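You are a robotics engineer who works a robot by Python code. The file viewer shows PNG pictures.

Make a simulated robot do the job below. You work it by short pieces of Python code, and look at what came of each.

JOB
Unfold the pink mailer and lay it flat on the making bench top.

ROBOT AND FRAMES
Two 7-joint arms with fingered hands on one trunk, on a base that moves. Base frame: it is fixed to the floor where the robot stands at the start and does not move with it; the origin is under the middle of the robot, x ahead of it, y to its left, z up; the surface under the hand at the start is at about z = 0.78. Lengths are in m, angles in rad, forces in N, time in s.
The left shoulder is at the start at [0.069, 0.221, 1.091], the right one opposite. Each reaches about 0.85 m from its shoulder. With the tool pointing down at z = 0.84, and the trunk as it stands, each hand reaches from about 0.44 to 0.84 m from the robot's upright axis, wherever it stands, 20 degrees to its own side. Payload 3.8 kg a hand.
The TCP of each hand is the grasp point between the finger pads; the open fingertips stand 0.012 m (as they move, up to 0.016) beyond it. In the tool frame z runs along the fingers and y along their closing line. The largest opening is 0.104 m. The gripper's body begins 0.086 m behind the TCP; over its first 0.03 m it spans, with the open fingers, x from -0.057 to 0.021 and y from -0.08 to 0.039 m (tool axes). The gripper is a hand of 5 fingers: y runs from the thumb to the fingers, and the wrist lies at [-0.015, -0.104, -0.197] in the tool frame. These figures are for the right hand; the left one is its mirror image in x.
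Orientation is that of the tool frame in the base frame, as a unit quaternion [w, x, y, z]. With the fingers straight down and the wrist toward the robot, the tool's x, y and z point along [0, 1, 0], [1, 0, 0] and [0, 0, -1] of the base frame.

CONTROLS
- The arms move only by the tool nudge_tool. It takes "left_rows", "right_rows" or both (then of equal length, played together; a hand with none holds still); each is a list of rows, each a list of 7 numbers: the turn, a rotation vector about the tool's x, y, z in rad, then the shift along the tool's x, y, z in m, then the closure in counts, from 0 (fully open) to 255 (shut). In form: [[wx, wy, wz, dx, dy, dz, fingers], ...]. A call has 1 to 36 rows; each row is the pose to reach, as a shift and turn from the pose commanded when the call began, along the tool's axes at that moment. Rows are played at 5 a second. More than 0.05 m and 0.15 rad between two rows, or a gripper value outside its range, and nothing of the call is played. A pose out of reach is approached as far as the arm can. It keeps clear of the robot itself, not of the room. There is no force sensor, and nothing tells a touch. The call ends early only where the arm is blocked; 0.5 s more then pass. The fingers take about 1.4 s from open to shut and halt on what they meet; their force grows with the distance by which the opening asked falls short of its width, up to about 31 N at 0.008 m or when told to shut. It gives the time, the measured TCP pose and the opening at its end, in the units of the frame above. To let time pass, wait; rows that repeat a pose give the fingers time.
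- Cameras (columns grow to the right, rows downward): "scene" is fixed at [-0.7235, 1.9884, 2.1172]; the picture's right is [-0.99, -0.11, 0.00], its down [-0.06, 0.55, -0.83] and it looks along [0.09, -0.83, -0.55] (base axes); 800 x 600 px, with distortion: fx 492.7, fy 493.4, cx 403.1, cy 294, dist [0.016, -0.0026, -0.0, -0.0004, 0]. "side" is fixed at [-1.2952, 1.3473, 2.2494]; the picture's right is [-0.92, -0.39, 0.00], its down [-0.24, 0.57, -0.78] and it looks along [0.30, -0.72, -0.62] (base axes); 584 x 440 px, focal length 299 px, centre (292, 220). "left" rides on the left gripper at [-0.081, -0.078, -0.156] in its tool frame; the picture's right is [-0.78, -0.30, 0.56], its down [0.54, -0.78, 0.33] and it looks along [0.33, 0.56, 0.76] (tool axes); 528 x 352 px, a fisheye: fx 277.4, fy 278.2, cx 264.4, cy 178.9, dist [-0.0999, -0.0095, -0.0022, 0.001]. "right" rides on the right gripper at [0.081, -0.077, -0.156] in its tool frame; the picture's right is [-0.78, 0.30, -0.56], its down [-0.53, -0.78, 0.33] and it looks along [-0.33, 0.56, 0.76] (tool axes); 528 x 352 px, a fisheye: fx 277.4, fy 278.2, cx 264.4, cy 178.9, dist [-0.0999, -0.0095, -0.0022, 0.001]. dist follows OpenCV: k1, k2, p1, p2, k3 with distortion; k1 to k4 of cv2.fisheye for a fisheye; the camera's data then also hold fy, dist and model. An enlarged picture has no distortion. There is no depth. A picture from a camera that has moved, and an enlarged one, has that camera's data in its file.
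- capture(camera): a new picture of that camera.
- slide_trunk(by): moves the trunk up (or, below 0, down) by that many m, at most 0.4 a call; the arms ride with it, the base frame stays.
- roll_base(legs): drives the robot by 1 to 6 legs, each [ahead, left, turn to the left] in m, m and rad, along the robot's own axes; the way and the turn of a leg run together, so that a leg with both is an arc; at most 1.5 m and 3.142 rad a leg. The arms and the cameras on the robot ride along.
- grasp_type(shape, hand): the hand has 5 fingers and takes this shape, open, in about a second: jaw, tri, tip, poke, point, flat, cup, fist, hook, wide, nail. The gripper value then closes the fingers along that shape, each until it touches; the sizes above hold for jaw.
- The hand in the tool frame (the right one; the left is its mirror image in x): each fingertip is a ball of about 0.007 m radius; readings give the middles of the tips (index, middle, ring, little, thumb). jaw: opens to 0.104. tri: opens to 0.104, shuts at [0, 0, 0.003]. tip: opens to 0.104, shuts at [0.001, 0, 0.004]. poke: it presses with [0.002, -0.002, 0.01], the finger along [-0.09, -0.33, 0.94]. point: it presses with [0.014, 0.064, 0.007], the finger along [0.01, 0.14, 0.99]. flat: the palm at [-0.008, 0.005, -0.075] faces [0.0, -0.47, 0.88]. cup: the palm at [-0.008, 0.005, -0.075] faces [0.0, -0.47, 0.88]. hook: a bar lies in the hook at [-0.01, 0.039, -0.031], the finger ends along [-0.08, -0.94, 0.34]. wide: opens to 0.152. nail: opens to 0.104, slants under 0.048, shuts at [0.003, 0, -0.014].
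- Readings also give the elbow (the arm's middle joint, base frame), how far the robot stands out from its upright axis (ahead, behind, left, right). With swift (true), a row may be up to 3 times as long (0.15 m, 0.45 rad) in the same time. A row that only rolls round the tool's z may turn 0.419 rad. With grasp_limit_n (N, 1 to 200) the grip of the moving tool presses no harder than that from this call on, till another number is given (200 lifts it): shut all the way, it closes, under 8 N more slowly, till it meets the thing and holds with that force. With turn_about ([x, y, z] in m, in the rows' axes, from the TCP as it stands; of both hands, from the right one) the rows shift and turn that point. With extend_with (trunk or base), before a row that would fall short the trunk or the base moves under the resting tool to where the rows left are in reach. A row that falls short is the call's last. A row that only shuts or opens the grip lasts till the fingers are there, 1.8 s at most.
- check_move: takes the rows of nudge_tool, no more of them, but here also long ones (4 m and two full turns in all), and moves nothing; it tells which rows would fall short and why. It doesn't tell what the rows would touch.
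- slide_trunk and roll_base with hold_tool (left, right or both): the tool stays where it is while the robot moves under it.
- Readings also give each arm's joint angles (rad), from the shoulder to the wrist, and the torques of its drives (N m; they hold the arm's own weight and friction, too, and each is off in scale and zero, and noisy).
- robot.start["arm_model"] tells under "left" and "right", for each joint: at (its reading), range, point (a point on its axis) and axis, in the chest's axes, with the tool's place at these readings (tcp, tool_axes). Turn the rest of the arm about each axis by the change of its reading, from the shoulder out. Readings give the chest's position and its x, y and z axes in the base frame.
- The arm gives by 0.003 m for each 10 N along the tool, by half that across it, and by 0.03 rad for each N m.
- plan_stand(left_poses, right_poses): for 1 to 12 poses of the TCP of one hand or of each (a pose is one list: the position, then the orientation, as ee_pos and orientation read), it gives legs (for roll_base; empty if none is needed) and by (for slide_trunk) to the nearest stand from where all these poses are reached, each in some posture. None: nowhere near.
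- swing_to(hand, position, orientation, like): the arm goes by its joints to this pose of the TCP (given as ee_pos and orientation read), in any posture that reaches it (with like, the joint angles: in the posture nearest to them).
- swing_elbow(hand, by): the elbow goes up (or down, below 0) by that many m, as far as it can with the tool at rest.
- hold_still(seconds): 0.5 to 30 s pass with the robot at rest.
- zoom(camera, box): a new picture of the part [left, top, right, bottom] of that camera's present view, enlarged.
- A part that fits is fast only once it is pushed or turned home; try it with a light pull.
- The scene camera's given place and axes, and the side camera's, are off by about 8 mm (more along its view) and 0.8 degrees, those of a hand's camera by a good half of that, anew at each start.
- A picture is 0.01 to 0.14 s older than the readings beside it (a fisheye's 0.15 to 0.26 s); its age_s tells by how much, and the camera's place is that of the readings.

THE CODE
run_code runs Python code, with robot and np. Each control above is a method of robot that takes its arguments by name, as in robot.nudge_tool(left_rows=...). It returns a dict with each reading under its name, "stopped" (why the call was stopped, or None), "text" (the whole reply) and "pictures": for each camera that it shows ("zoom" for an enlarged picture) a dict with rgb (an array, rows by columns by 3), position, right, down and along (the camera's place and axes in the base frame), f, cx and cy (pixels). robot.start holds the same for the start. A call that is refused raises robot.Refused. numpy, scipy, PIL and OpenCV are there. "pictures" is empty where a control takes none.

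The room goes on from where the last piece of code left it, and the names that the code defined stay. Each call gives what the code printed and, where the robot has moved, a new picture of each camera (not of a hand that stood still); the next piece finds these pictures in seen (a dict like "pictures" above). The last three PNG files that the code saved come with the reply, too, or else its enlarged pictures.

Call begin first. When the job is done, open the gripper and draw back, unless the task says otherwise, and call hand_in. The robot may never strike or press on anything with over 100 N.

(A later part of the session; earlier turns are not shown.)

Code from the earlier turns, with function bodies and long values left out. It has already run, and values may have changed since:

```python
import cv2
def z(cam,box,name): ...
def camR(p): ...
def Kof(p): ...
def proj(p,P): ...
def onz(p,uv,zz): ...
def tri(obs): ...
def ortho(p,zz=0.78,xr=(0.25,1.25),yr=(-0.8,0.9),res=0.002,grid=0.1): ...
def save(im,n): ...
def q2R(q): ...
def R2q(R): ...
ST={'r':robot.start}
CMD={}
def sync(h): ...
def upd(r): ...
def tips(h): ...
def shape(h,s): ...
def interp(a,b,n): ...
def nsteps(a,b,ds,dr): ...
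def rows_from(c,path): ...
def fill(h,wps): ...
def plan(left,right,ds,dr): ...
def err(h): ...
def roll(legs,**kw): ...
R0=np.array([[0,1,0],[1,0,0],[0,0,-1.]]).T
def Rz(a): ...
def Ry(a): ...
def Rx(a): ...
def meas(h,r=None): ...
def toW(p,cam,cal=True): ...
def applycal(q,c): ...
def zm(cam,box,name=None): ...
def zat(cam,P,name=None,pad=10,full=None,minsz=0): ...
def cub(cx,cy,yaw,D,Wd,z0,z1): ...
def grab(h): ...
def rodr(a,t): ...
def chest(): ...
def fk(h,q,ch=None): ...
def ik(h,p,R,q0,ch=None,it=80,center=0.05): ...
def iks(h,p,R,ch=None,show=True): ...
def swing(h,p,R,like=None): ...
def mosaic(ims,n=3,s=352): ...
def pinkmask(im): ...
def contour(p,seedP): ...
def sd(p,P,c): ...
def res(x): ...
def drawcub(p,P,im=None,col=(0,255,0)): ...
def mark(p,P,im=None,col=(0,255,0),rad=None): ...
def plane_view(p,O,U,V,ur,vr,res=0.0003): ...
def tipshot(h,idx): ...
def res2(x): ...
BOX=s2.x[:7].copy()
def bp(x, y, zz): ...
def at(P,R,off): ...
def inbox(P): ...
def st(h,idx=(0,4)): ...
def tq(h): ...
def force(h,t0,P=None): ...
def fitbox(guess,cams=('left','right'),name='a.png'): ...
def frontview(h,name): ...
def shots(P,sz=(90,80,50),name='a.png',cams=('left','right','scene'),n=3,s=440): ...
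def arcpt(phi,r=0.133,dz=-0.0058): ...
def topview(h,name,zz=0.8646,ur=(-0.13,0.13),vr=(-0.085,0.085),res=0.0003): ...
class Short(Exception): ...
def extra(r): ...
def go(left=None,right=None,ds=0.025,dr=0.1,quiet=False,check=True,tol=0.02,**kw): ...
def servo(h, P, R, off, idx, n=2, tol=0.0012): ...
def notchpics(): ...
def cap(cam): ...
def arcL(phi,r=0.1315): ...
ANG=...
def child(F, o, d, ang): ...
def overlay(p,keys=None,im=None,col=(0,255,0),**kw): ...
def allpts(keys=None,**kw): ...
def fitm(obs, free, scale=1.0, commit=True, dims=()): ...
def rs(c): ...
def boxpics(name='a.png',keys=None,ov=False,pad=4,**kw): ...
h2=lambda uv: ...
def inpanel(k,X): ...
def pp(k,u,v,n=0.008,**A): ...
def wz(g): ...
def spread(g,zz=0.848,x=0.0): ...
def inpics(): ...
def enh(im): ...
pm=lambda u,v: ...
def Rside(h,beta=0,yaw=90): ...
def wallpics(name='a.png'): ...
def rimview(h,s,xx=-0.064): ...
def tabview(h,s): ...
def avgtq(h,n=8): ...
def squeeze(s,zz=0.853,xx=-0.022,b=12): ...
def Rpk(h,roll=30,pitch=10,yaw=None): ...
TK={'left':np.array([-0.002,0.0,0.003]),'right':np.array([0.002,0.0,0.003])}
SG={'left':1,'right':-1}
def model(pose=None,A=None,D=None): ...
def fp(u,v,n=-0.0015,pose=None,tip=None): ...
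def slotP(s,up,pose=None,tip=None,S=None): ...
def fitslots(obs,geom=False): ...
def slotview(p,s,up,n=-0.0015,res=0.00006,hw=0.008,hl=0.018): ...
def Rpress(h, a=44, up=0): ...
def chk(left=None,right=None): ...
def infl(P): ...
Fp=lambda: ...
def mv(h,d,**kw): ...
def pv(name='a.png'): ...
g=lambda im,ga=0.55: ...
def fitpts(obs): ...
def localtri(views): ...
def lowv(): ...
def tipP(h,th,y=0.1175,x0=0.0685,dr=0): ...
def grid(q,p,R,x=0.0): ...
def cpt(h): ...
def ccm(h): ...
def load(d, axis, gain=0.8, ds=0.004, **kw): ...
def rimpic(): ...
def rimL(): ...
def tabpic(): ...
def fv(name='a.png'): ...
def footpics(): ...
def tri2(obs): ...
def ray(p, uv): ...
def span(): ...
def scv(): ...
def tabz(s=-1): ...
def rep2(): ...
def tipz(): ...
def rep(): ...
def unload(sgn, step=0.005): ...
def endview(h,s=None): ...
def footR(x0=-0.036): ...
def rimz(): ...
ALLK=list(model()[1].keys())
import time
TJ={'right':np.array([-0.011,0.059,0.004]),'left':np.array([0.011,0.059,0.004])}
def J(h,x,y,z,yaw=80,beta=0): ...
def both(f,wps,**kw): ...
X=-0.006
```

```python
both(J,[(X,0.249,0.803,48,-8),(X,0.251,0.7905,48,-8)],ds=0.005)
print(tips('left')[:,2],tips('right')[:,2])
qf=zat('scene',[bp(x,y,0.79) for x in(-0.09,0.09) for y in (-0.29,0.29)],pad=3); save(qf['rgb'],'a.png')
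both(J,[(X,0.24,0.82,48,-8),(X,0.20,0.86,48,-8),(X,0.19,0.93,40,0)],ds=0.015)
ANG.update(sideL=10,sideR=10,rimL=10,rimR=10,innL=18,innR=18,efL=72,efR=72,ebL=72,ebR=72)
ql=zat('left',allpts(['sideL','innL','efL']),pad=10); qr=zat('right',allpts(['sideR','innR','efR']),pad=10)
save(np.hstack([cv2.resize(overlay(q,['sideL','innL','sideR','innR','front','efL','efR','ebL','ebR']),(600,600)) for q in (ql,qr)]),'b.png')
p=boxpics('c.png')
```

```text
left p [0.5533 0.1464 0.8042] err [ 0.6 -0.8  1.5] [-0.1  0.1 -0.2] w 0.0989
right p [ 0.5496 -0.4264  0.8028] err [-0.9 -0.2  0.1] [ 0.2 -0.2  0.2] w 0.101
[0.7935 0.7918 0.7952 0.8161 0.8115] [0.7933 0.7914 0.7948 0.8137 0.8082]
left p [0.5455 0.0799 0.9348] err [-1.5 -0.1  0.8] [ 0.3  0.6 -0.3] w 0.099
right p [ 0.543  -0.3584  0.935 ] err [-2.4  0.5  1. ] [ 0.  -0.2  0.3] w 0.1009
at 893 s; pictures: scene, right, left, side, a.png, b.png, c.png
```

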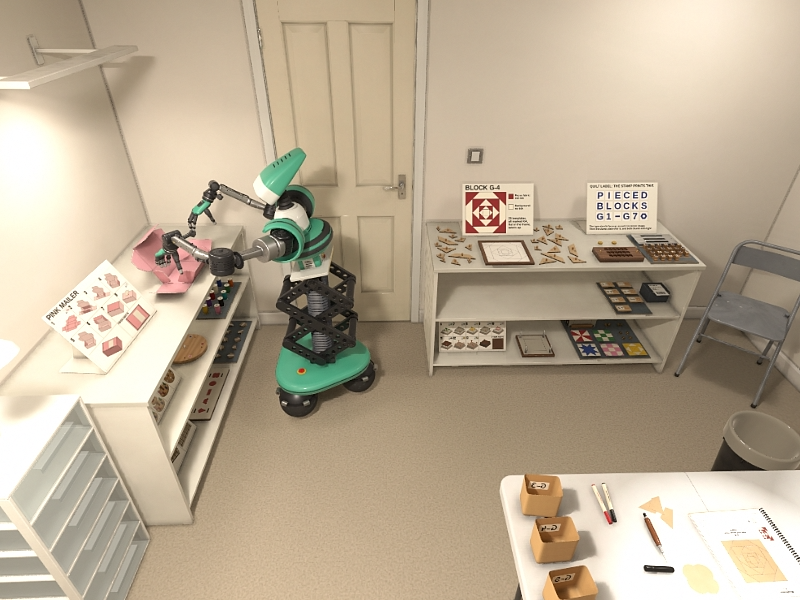

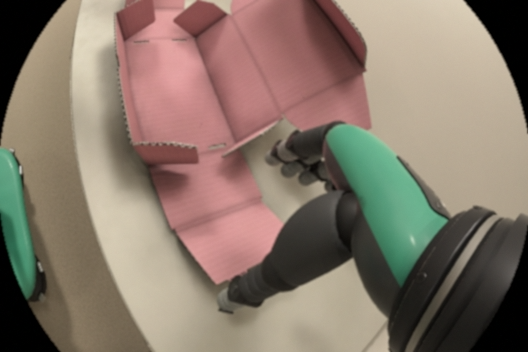

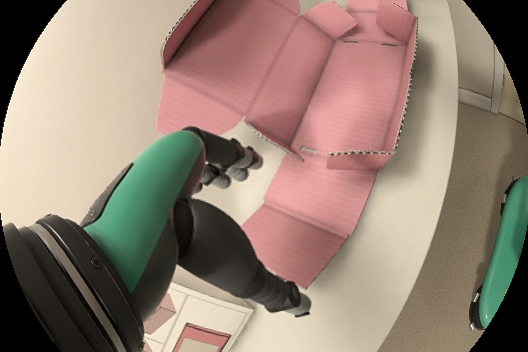

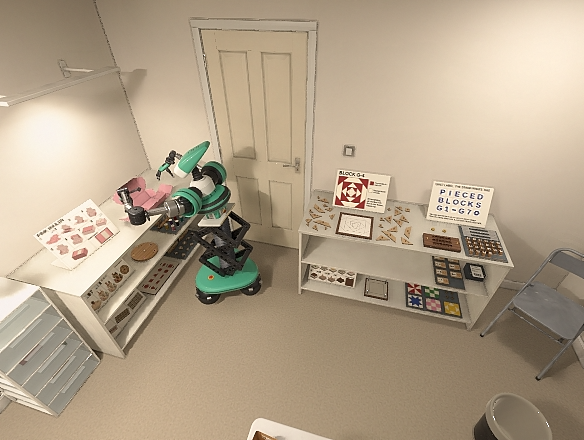

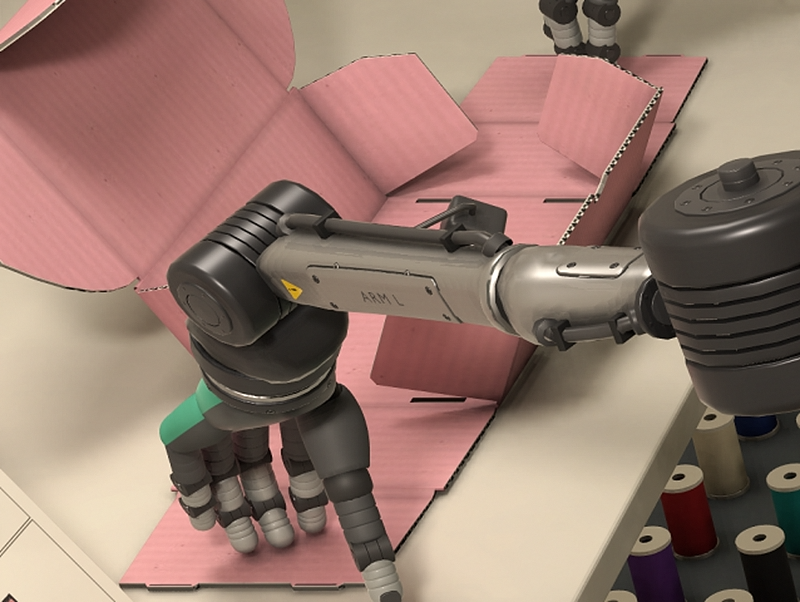

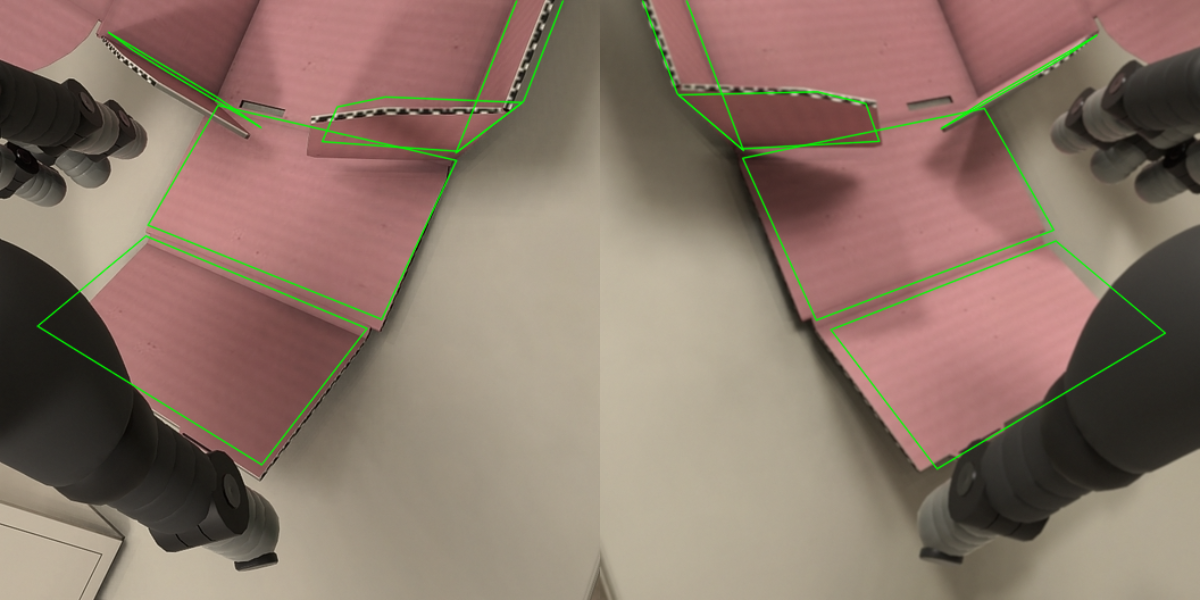

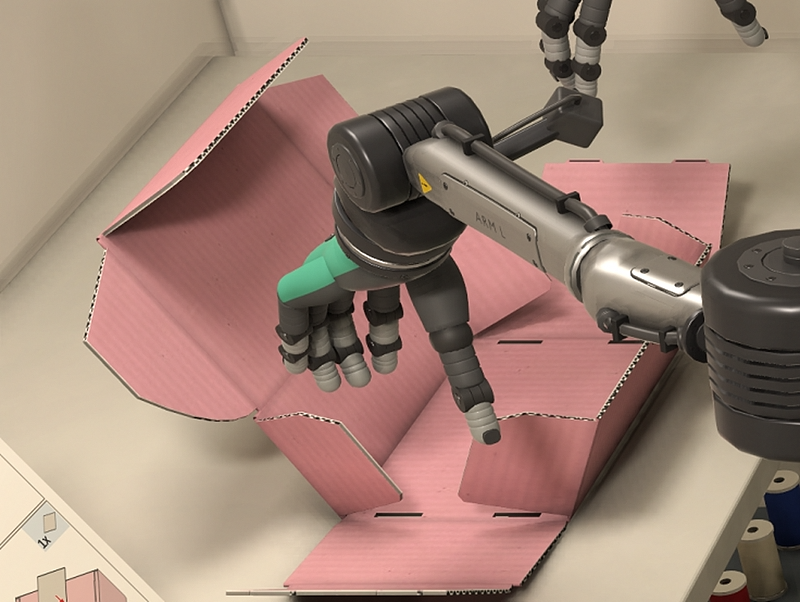

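```python
print(model()[1]['innL'].round(3),model()[1]['innR'].round(3))
A0=dict(ANG); ANG.update(sideL=0,sideR=0,rimL=0,rimR=0,innL=0,innR=0)
obs=[(qf,'innL',1,(119,585)),(qf,'innR',2,(496,57)),(qf,'innR',1,(707,59)),(qf,'sideL',2,(447,491)),(qf,'sideL',3,(499,403)),(qf,'sideR',1,(677,122))]
fitm(obs,['pose'],dims=('Hs','Hi'),commit=False)
fitm(obs,['pose'],commit=True)
ANG.update(A0)
k=528/600
obs=[(p,'innL',1,(226,594)),(p,'innR',2,(545,163)),(p,'innR',1,(728,164)),(p,'sideL',3,(568,521)),(p,'sideL',2,(525,586)),(p,'sideL',1,(285,587)),
(ql,'sideL',2,(383*k,331*k)),(ql,'sideL',1,(147*k,231*k)),(ql,'innL',2,(261*k,479*k)),(qr,'sideR',1,(203*k,322*k)),(qr,'innR',1,(321*k,470*k)),(qr,'sideR',0,(141*k,155*k)),(ql,'sideL',3,(456*k,160*k))]
ANG.update(rimL=8,rimR=8)
fitm(obs,['pose','sideL','sideR','innL','innR'])
save(overlay(p),'a.png')
```

```text
[[0.67  0.059 0.798]
 [0.67  0.122 0.846]
 [0.54  0.122 0.846]
 [0.54  0.06  0.798]] [[ 0.539 -0.339  0.798]
 [ 0.539 -0.401  0.846]
 [ 0.669 -0.402  0.846]
 [ 0.669 -0.339  0.798]]
pose [ 0.6029 -0.1385 -0.7494] {} {'Hs': np.float64(0.0832), 'Hi': np.float64(0.0764)} res [3.2 0.6 5.1 2.1 1.9 2.2]
pose [ 0.603  -0.1385 -0.7226] {} {} res [2.2 1.3 6.1 1.7 1.8 3.5]
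pose [ 0.6047 -0.1381 -0.5397] {'sideL': np.float64(3.8), 'sideR': np.float64(1.0), 'innL': np.float64(21.4), 'innR': np.float64(28.5)} {} res [1.8 7.7 1.8 2.  5.8 4.1 3.1 5.2 5.4 2.5 4.  1.5 4.3]
at 893 s; pictures: a.png
```

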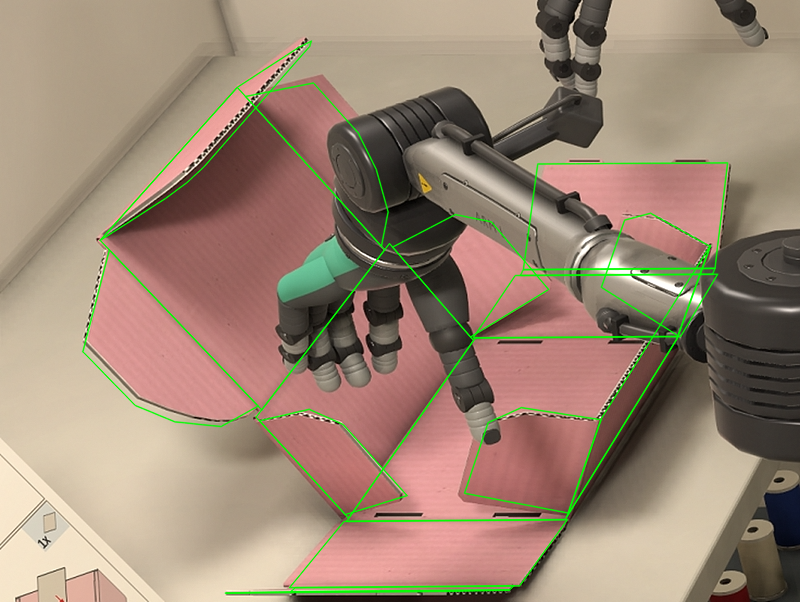

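```python
def sidepics(name='c.png'):
    return zm('scene',[128,222,222,300],name)
home=[(X,0.24,0.82,48,-8),(X,0.20,0.86,48,-8),(X,0.19,0.93,40,0)]
p0=sidepics('a.png')
both(J,[(X,0.21,0.86,48,-8),(X,0.24,0.82,48,-8)],ds=0.015,quiet=True)
both(J,[(X,0.251,0.80,48,-8),(X,0.251,0.7885,48,-8)],ds=0.005)
print(tips('left')[:,2],tips('right')[:,2])
upd(robot.hold_still(seconds=30))
both(J,home,ds=0.015)
cap('scene'); p1=sidepics('b.png')
```

```text
left p [0.5528 0.1492 0.8033] err [-1.7  0.1  2.6] [ 0.   0.1 -0. ] w 0.0989
right p [ 0.5491 -0.4227  0.8026] err [-0.   1.5  1.9] [ 0.2 -0.3 -0.2] w 0.1012
[0.7924 0.7908 0.7942 0.8151 0.8107] [0.7931 0.7913 0.7947 0.8137 0.8079]
left p [0.5471 0.0808 0.9331] err [-1.5 -1.1 -0.9] [0.5 0.3 0. ] w 0.0991
right p [ 0.5433 -0.3561  0.9346] err [-1.1  1.   0.6] [-0.1 -0.4  0.1] w 0.1012
at 930 s; pictures: scene, side, a.png, b.png
```

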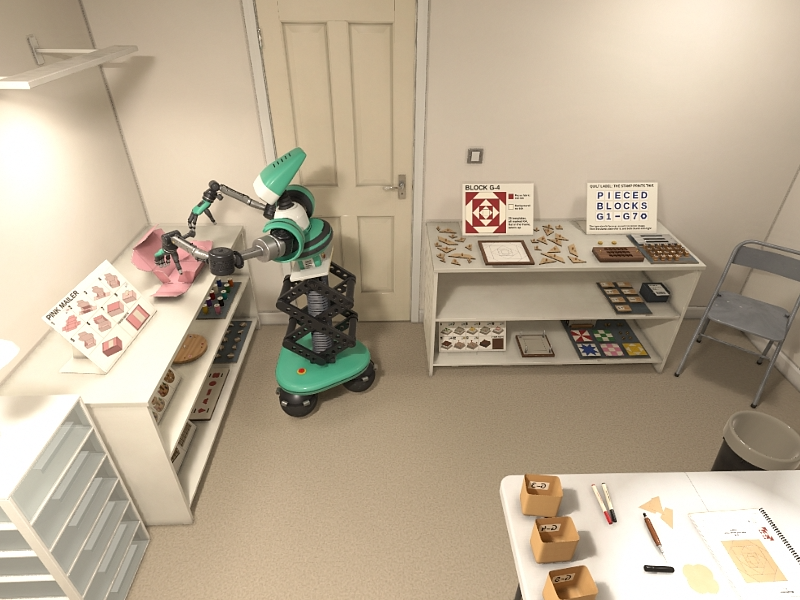

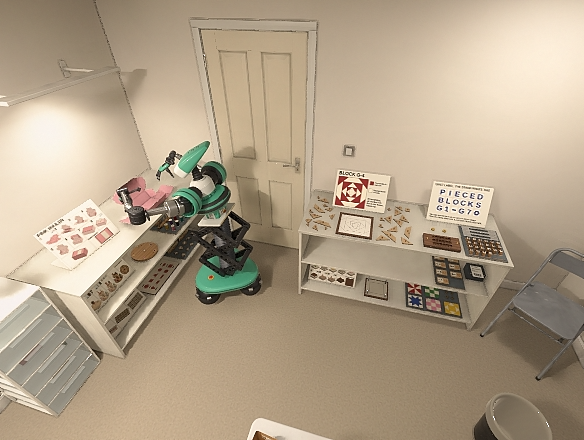

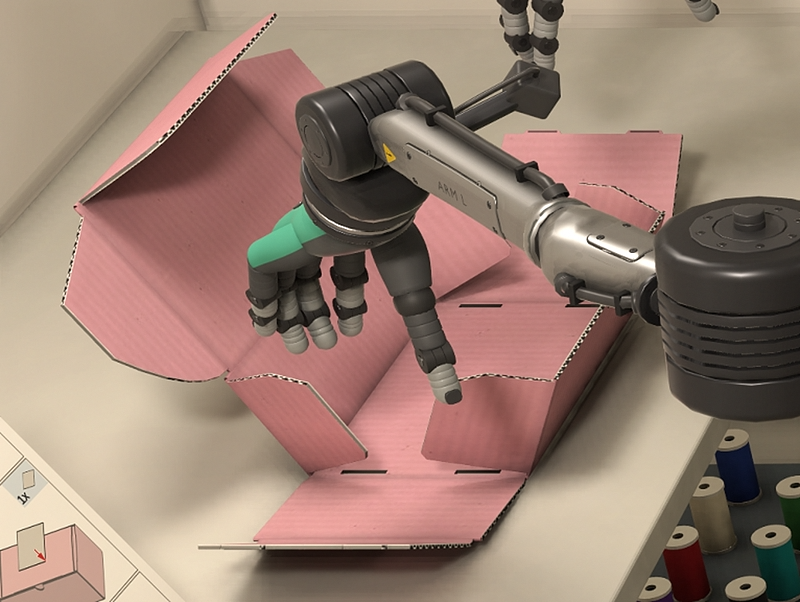

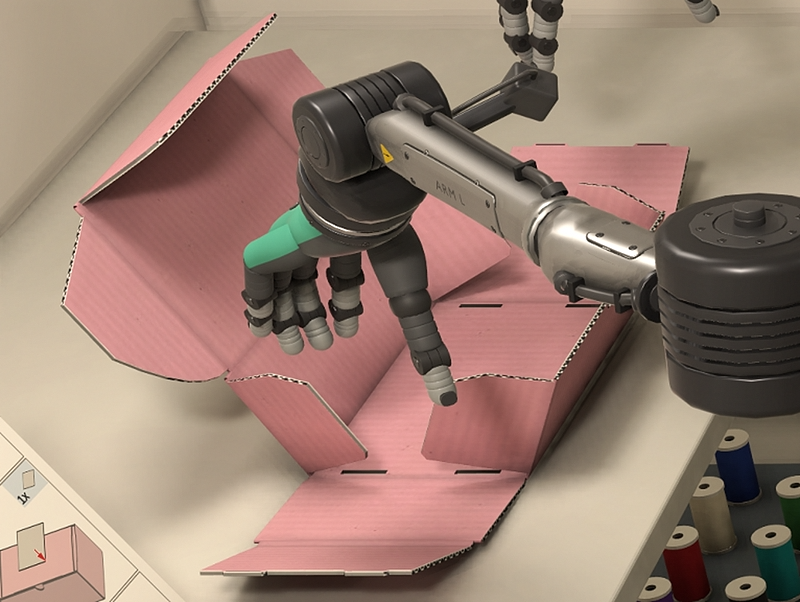

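```python
upd(robot.hold_still(seconds=20)); p2=sidepics('a.png')
both(J,[(X,0.21,0.86,48,-8),(X,0.24,0.82,48,-8)],ds=0.015,quiet=True)
both(J,[(X,0.251,0.80,48,-8),(X,0.251,0.7885,48,-8)],ds=0.005)
upd(robot.hold_still(seconds=30)); upd(robot.hold_still(seconds=30))
both(J,home,ds=0.015)
cap('scene'); p3=sidepics('b.png')
```

```text
left p [0.5538 0.1499 0.8027] err [-0.7  0.9  2. ] [-0.3  0.1 -0.2] w 0.0982
right p [ 0.548  -0.4235  0.8035] err [-1.2  0.7  2.8] [ 0.1 -0.3  0.3] w 0.1008
left p [0.5486 0.0835 0.9344] err [0.1 1.6 0.4] [ 0.1  0.  -0.2] w 0.1037
right p [ 0.5413 -0.3556  0.9341] err [-3.1  1.4  0.1] [-0.1  0.1  0.5] w 0.1013
at 1018 s; pictures: scene, left, side, a.png, b.png
```

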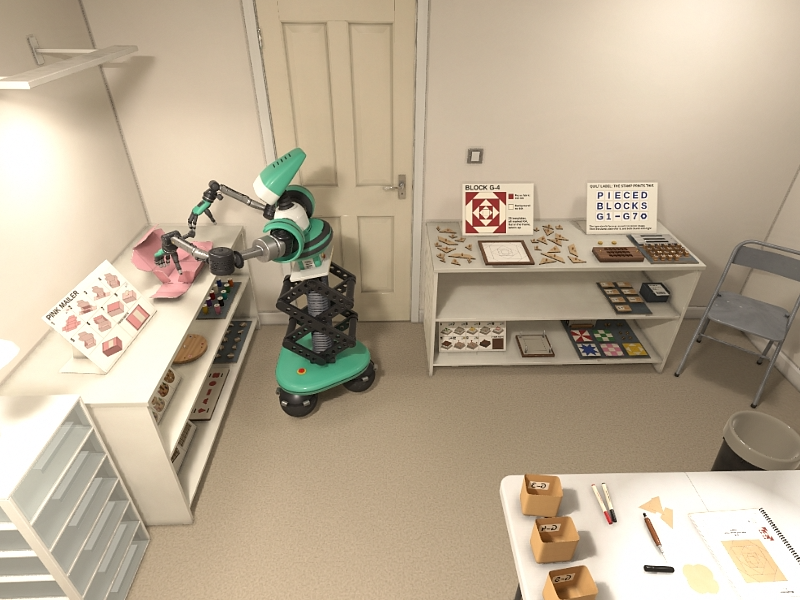

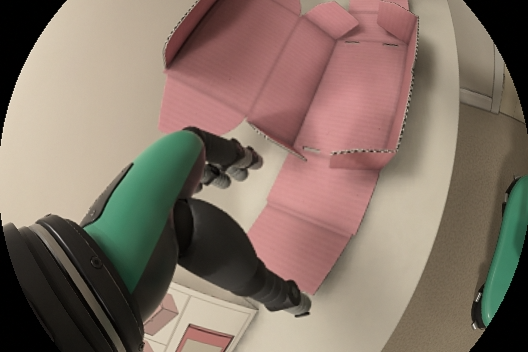

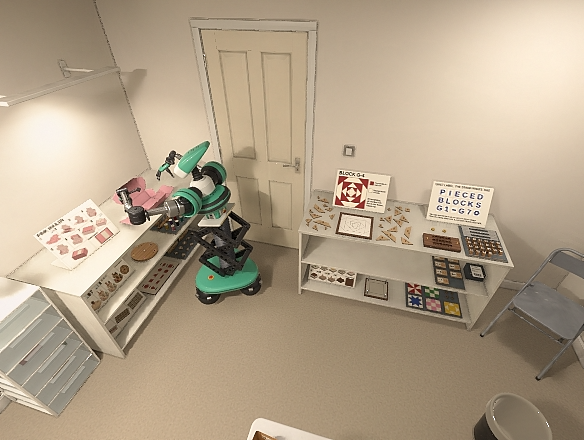

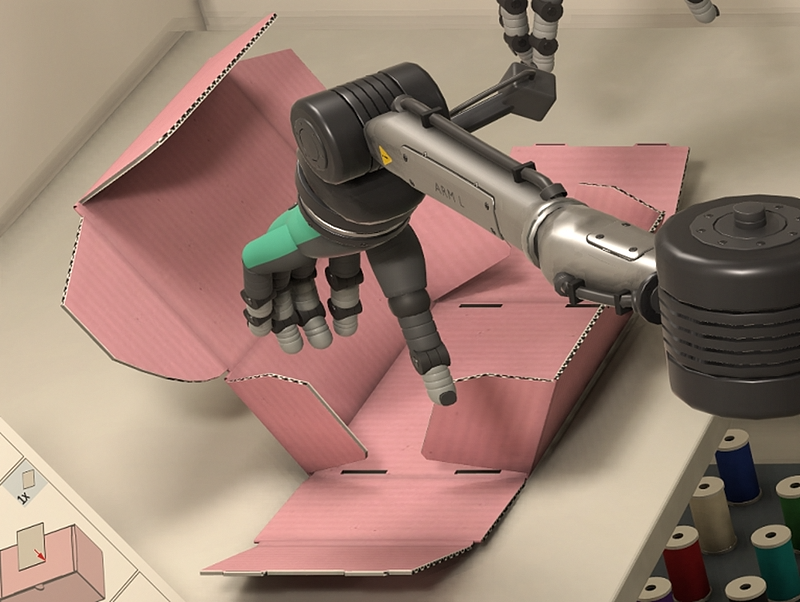

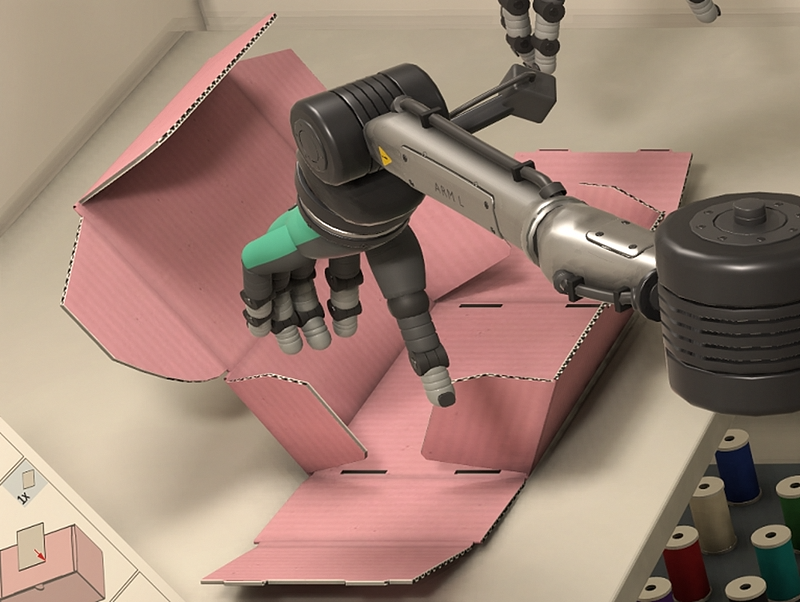

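```python
for q,o in ((p0,[(198,547),(505,134),(682,134)]),(p1,[(201,573),(513,146),(688,147)]),(p3,[(201,582),(517,151),(692,152)])):
    fitm([(q,'innL',1,o[0]),(q,'innR',2,o[1]),(q,'innR',1,o[2])],['innL','innR'])
roll([[-0.08,-0.05,0]])
print(meas('left')[0],meas('right')[0])
def Jw(h,P,yaw=45,beta=-8): return at(P,Rz(-SG[h]*yaw)@Ry(-beta)@R0,TJ[h])
both(J,[(0.0,0.165,0.90,45,-8),(0.0,0.165,0.81,45,-8)],ds=0.02)
chk(left=[Jw('left',[0.5,-0.035,0.79])],right=[Jw('right',[0.5,-0.365,0.79])])
shots([bp(x,y,0.82) for x in(-0.09,0.09) for y in (-0.28,0.28)],sz=(150,150,60))
```

```text
pose [ 0.6047 -0.1381 -0.5397] {'innL': np.float64(21.3), 'innR': np.float64(26.4)} {} res [0.9 6.1 0.8]
pose [ 0.6047 -0.1381 -0.5397] {'innL': np.float64(9.7), 'innR': np.float64(15.0)} {} res [2.2 5.9 0.9]
pose [ 0.6047 -0.1381 -0.5397] {'innL': np.float64(5.7), 'innR': np.float64(10.7)} {} res [1.  7.1 0.7]
None [-0.1024, -0.1502, 0.133]
[0.472  0.034  0.9312] [ 0.4647 -0.4059  0.9326]
left p [0.5547 0.0602 0.8268] err [-3.2 -0.3  4.6] [ 0.1 -0.2 -0.1] w 0.1037
right p [ 0.5534 -0.3356  0.8234] err [-0.8  0.1  1.2] [ 0.3 -0.1 -0.2] w 0.1013
every row is in reach
at 1022 s; pictures: scene, right, left, side, a.png
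```

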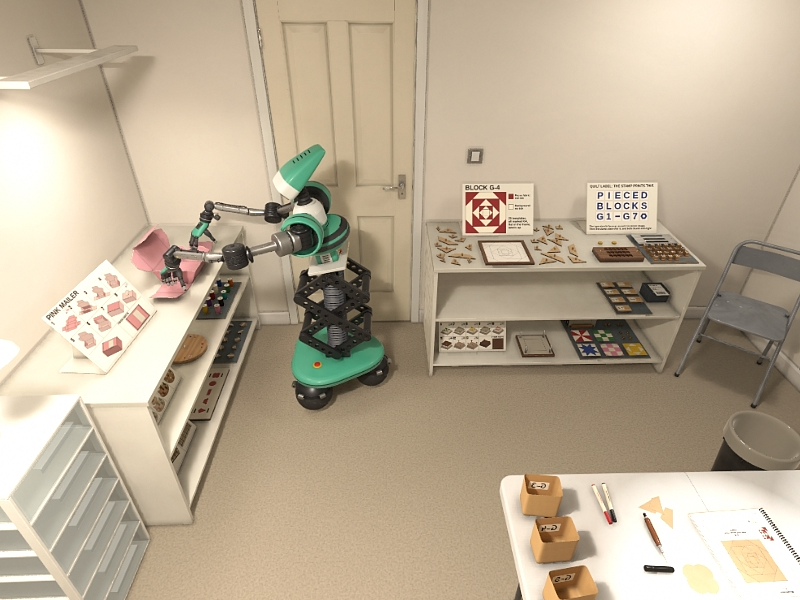

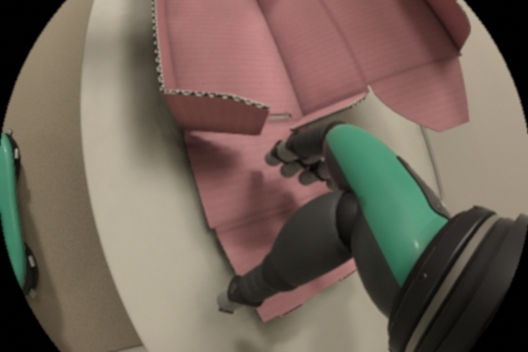

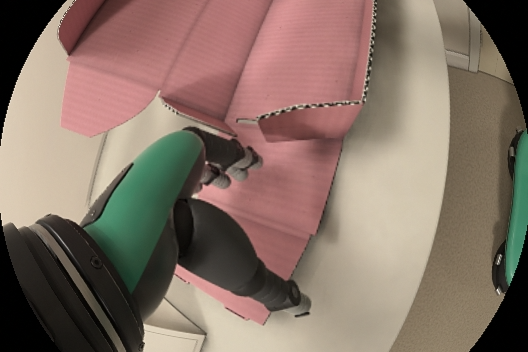

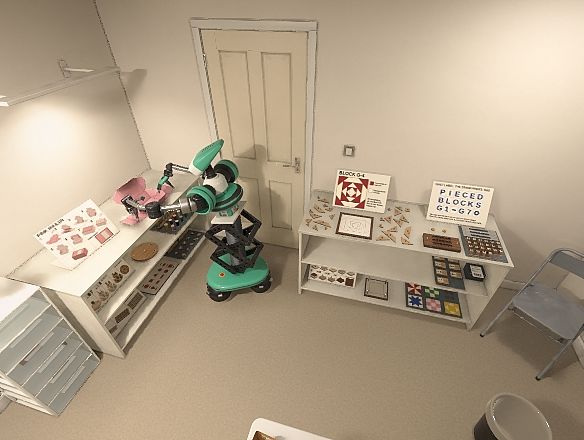

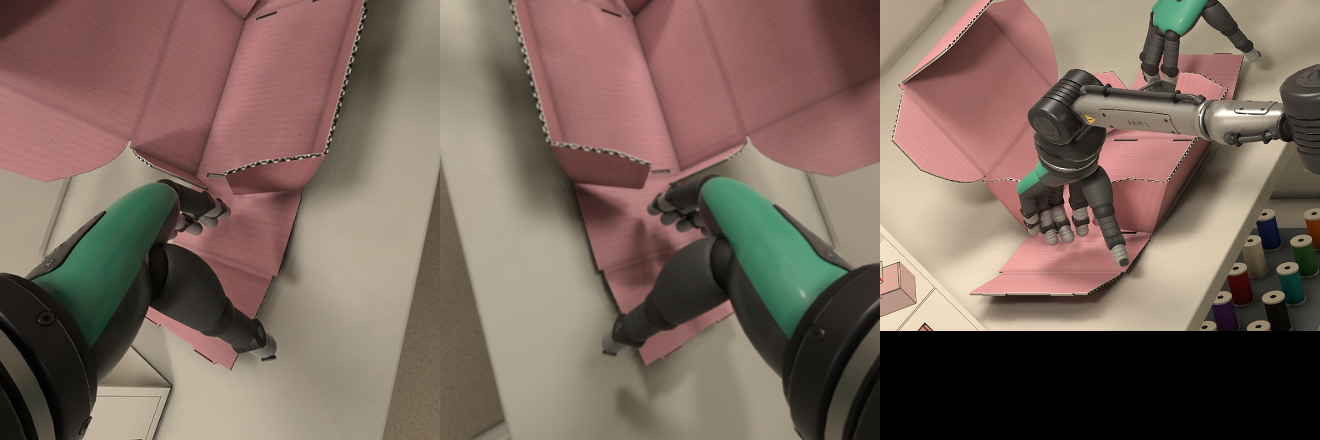

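```python
print(err('left'),err('right'))
T0={h:tq(h) for h in SG}
def rep2():
    for h in SG: print(h,'tip',tips(h)[1].round(4),'err',err(h)[0].round(1),'F',force(h,T0[h],tips(h)[1]).round(1))
both(J,[(0.0,0.165,0.797,45,-8)],ds=0.006); T0={h:tq(h) for h in SG}; rep2()
both(J,[(0.0,0.165,0.787,45,-8)],ds=0.004); rep2()
```

```text
(array([-1.4159, -0.1553,  2.6277]), array([ 0.0601, -0.0557, -0.0986])) (array([-0.9061,  0.1411,  1.1277]), array([ 0.3146, -0.1228, -0.2375]))
left p [0.5547 0.0594 0.8114] err [-3.2 -1.1  2.2] [ 0.1 -0.2 -0.2] w 0.1037
right p [ 0.5516 -0.3358  0.8102] err [-2.5 -0.   1. ] [ 0.3 -0.1 -0.2] w 0.1013
left tip [0.6031 0.0254 0.7994] err [-3.2 -1.1  2.2] F [0. 0. 0.]
right tip [ 0.6008 -0.303   0.7985] err [-2.5 -0.   1. ] F [0. 0. 0.]
left p [0.556  0.0604 0.8042] err [-1.9 -0.1  5. ] [-0.1 -0.3 -0.1] w 0.1039
right p [ 0.5528 -0.3361  0.8026] err [-1.4 -0.3  3.4] [ 0.4 -0.5 -0.3] w 0.1013
left tip [0.6036 0.0259 0.7921] err [-1.9 -0.1  5. ] F [-0.3  0.8  2.5]
right tip [ 0.6021 -0.3033  0.7913] err [-1.4 -0.3  3.4] F [-0.5 -0.7  4. ]
at 1025 s; pictures: scene, right, left, side
```

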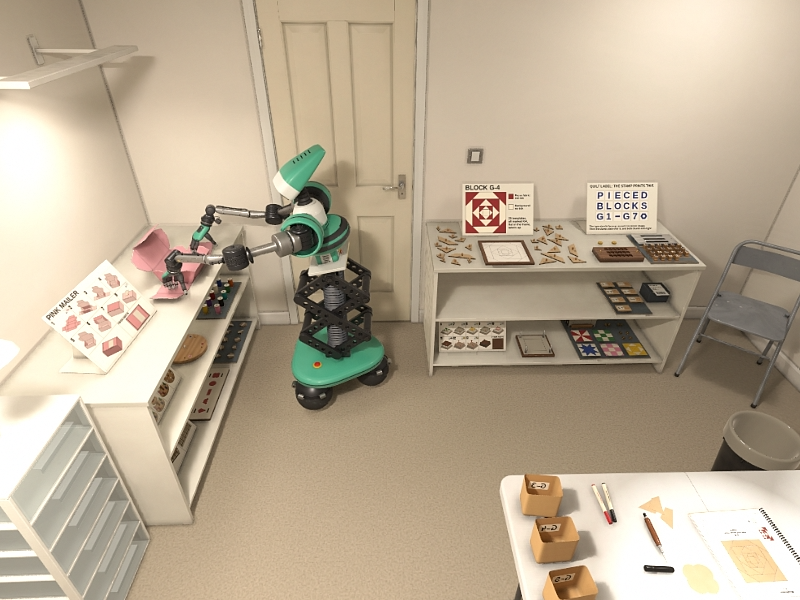

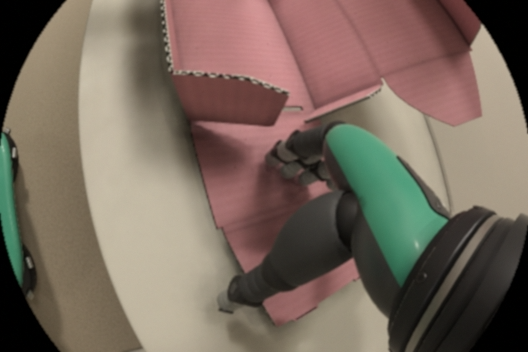

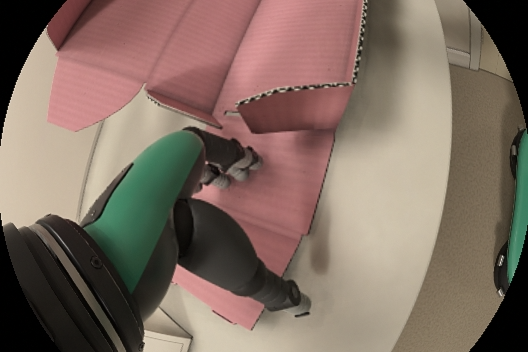

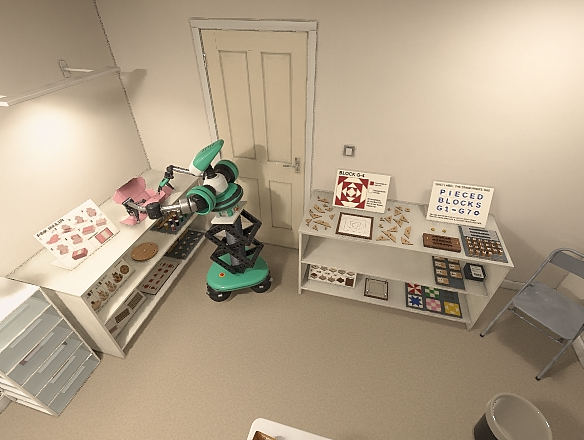

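```python
OFFS={h:TJ[h] for h in SG}
def cpt2(h): return CMD[h][0]+CMD[h][1]@OFFS[h]
def drag(pose,hands=('left','right'),spin=0.0,ds=0.008,dz=0.0,commit=True):
    p0=np.array(BOX[:3],float); p1=np.array(pose,float); W={h:[] for h in hands}
    loc={h:Rz(-p0[2])@(cpt2(h)-[p0[0],p0[1],0]) for h in hands}
    n=max(1,int(np.ceil(abs(p1[2]-p0[2])/3)))
    for i in range(1,n+1):
        q=p0+(p1-p0)*i/n
        for h in hands: W[h].append(at(Rz(q[2])@loc[h]+[q[0],q[1],dz*i/n],Rz(spin*(q[2]-p0[2]))@CMD[h][1],OFFS[h]))
    go(**W,ds=ds,quiet=True)
    if commit: BOX[:3]=p1
def nud(h,d,**kw): go(**{h:[(CMD[h][0]+np.array(d,float),None)]},quiet=True,check=False,**kw)
nud('left',[0,0,-0.003]); nud('right',[0,0,-0.0015]); rep2()
drag([0.555,-0.168,0]); rep2()
p=boxpics('a.png',keys=ALLK,ov=True)
```

```text
left tip [0.6055 0.0258 0.79  ] err [-1.2 -1.4  4.6] F [-0.6  0.1  3.5]
right tip [ 0.6013 -0.3034  0.7909] err [-2.  -0.1  3.6] F [-0.7 -0.8  4.9]
left tip [ 0.554  -0.0017  0.791 ] err [-2.1  1.   6.2] F [1.2 1.5 4.1]
right tip [ 0.5536 -0.3327  0.7913] err [-1.5  0.8  4.2] F [-0.7  0.5  6.8]
at 1029 s; pictures: scene, right, left, side, a.png
```

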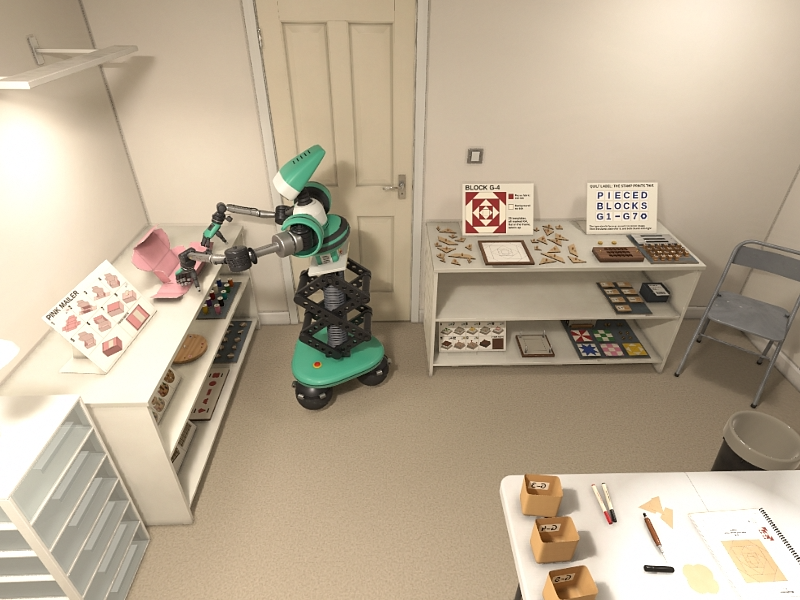

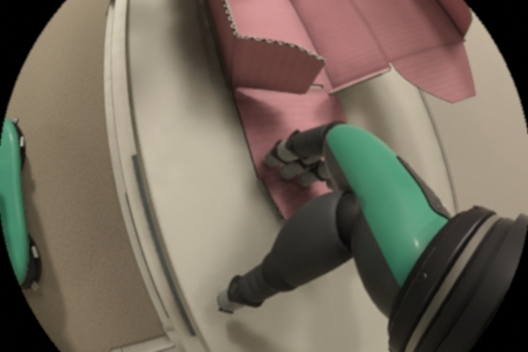

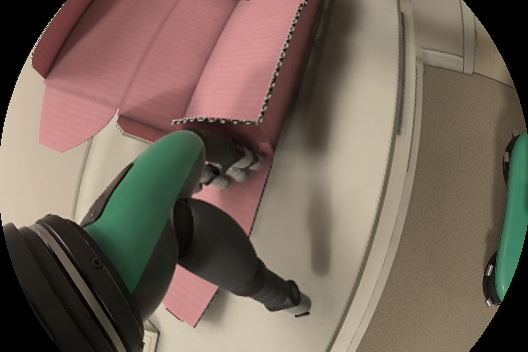

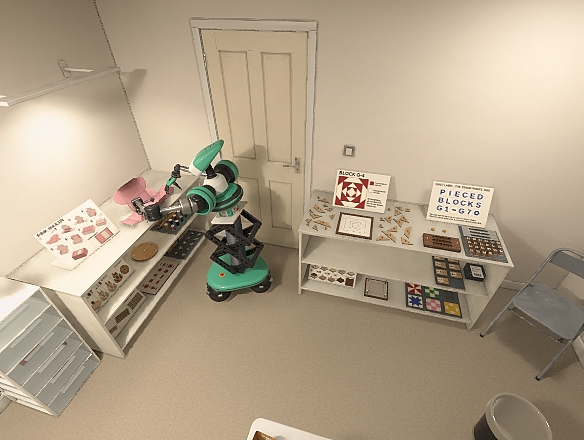

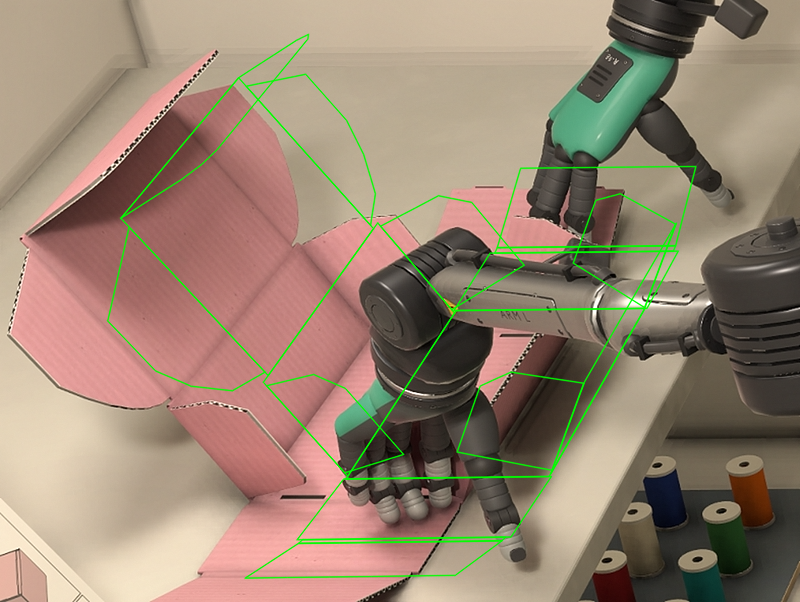

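```python
BOX[:3]=[0.6047,-0.1381,-0.54]
go(left=[(CMD['left'][0]+[0.01,0.012,0.012],None),(CMD['left'][0]+[0.03,0.03,0.04],None),J('left',-0.01,0.19,0.93,40,0)],right=[(CMD['right'][0]+[0,0,0.015],None),(CMD['right'][0]+[0.02,0,0.04],None),J('right',-0.01,0.19,0.93,40,0)],ds=0.015)
shape('right','poke')
print(ST['r']['right_fingertips'],TK)
p=boxpics('a.png',keys=ALLK,ov=True)
```

```text
left p [0.5432 0.0814 0.937 ] err [-1.3 -0.5  3. ] [ 0.1 -0.1 -0.1] w 0.1037
right p [ 0.5381 -0.3588  0.9353] err [-2.3 -1.8  1.3] [ 0.2 -0.1 -0. ] w 0.1009
[[0.0004, 0.0053, 0.0051], [-0.0089, -0.0032, -0.0443], [-0.0246, -0.006, -0.0515], [-0.0384, -0.0077, -0.0572], [0.0105, -0.0005, -0.0384]] {'left': array([-0.002,  0.   ,  0.003]), 'right': array([0.002, 0.   , 0.003])}
at 1034 s; pictures: scene, right, left, side, a.png
```

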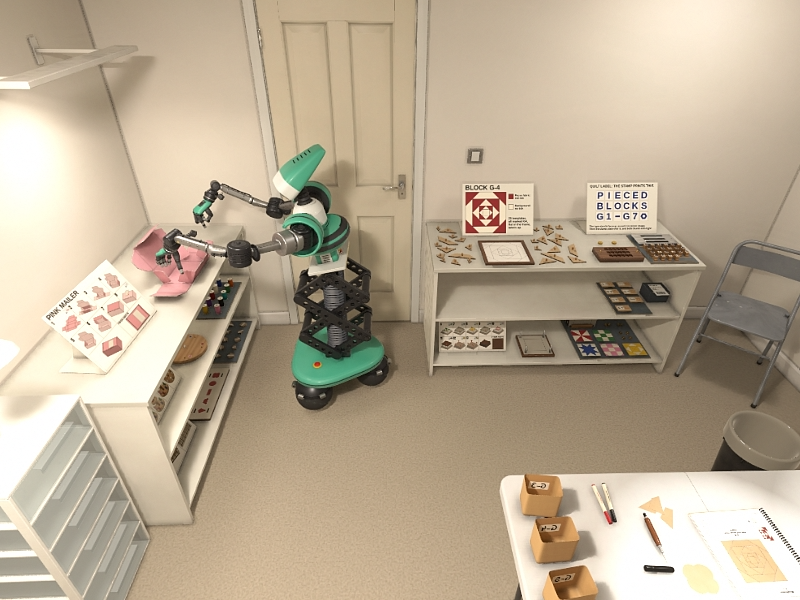

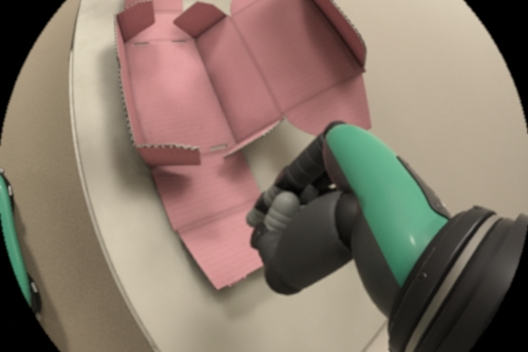

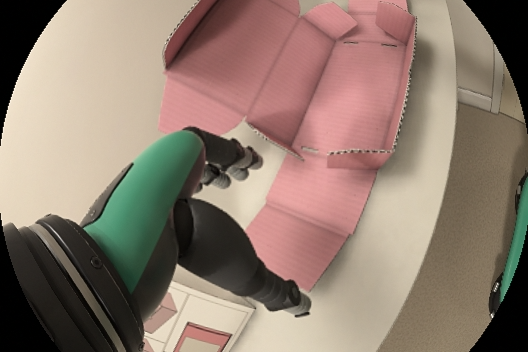

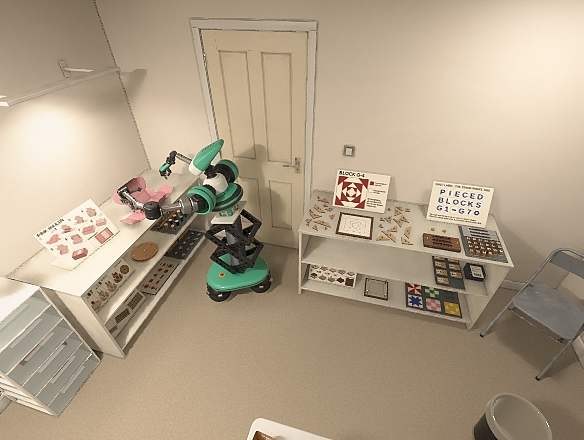

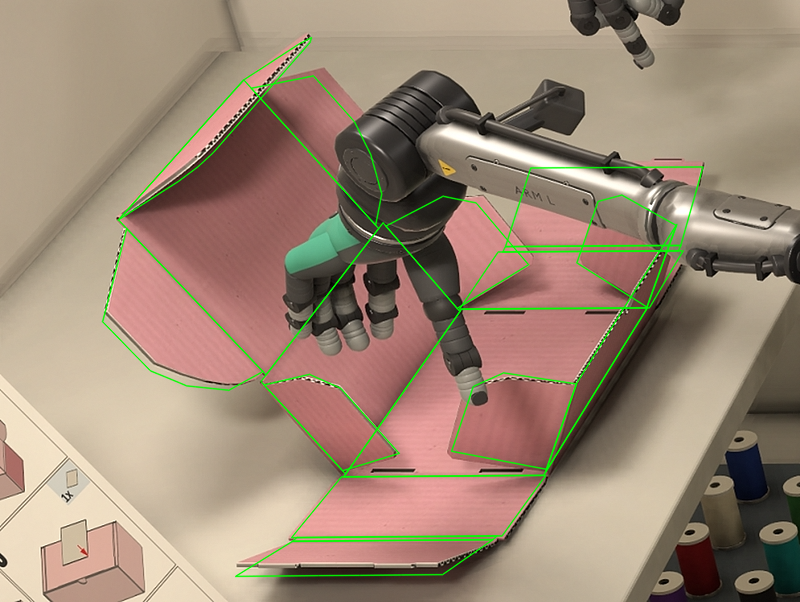

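```python
p4=sidepics('a.png')
save(np.vstack([p3['rgb'][440:600],p4['rgb'][440:600],p1['rgb'][440:600]]),'b.png')
```

```text
at 1034 s; pictures: a.png, b.png
```

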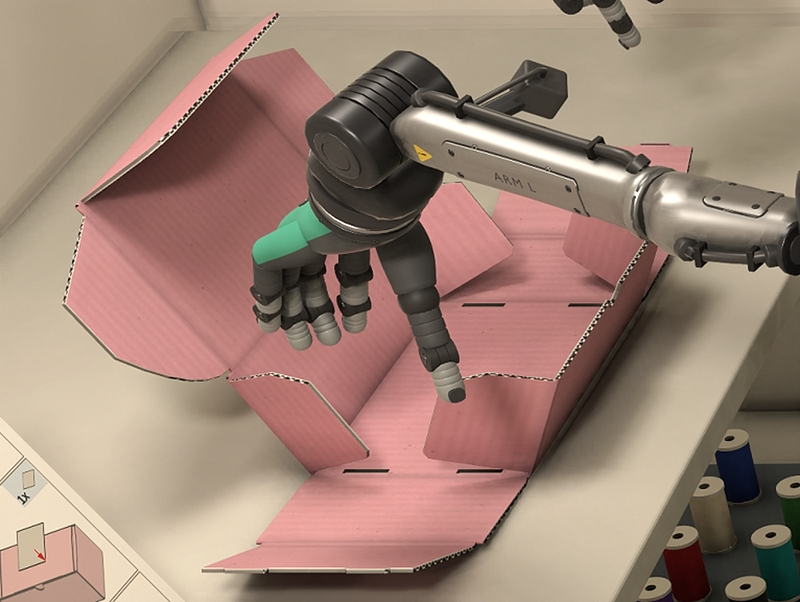

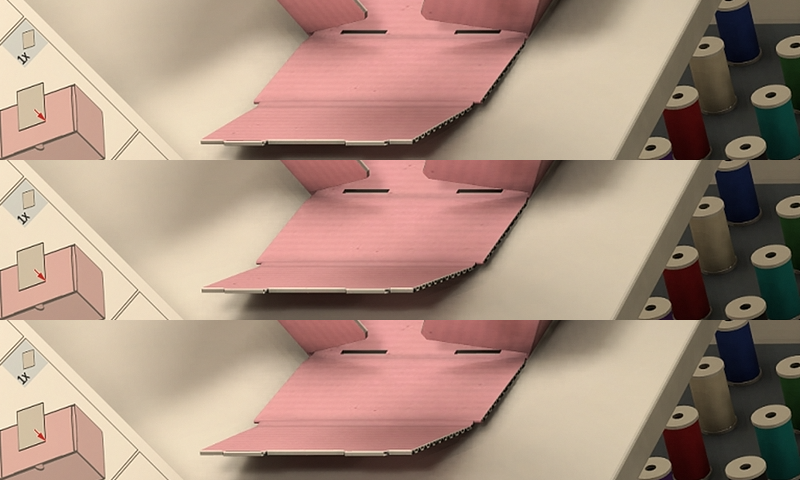

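```python
ANG.update(innL=10,innR=14)
ims=[]
for h,S in (('left','L'),('right','R')):
    P=model()[1]['rim'+S]; Pf=P[np.argsort(P[:,0])[:2]]
    q=zat(h,Pf,minsz=60); ims.append(g(q['rgb'],0.7)); print(q['position'])
ims.append(zm('scene',[176,286,192,298])['rgb'])
save(mosaic(ims,3,520),'a.png')
```

```text
[0.4319 0.0742 1.0949]
[ 0.4286 -0.3515  1.0904]
at 1034 s; pictures: a.png
```

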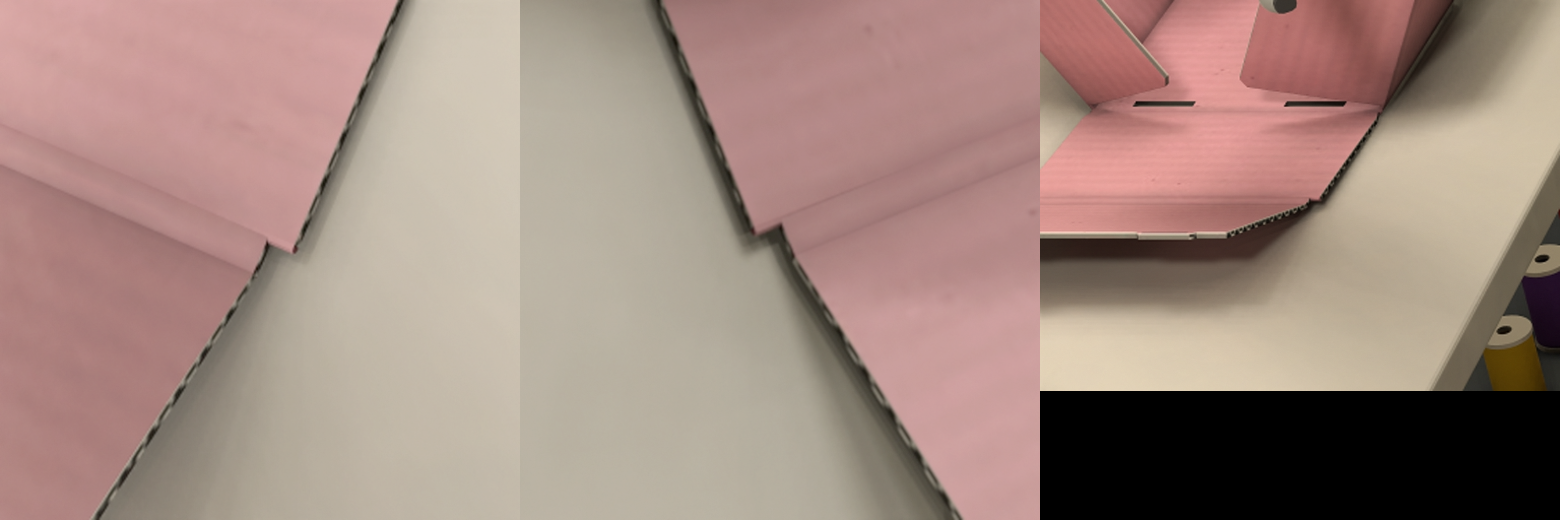

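```python
t=time.time(); upd(robot.hold_still(seconds=30)); print('wall',time.time()-t)
p5=sidepics('a.png')
save(np.vstack([p4['rgb'][440:600],p5['rgb'][440:600]]),'a.png')
TKK={'right':np.array([0.0004,0.0053,0.005]),'left':np.array([-0.0004,0.0053,0.005])}
def K(h,P,yaw=30,beta=10,roll=0): return at(P,Rz(-SG[h]*yaw)@Rx(-SG[h]*roll)@Ry(-beta)@R0,TKK[h])
path=[K('right',pp('back',0.068,-0.01,0.0085+d,back=a),30,b) for a,d,b in ((63,0.02,15),(63,0,15),(45,0,15),(25,0,12),(0,0,10))]
print([np.round(w[0],3) for w in path]); chk(right=path)
```

```text
wall 32.468703269958496
[array([ 0.672, -0.152,  0.858]), array([ 0.69 , -0.153,  0.849]), array([ 0.708, -0.153,  0.839]), array([ 0.724, -0.153,  0.821]), array([ 0.735, -0.153,  0.794])]
right hand would fall short: row 2, 3, 4, 5 (row 2: the arm is stretched; short by 0.008 m and 0.0 rad; the last pose is in reach with the trunk moved by -0.15 m; with extend_with the robot looks for a place from which the rows are in reach)
at 1064 s; pictures: scene, side, a.png
```

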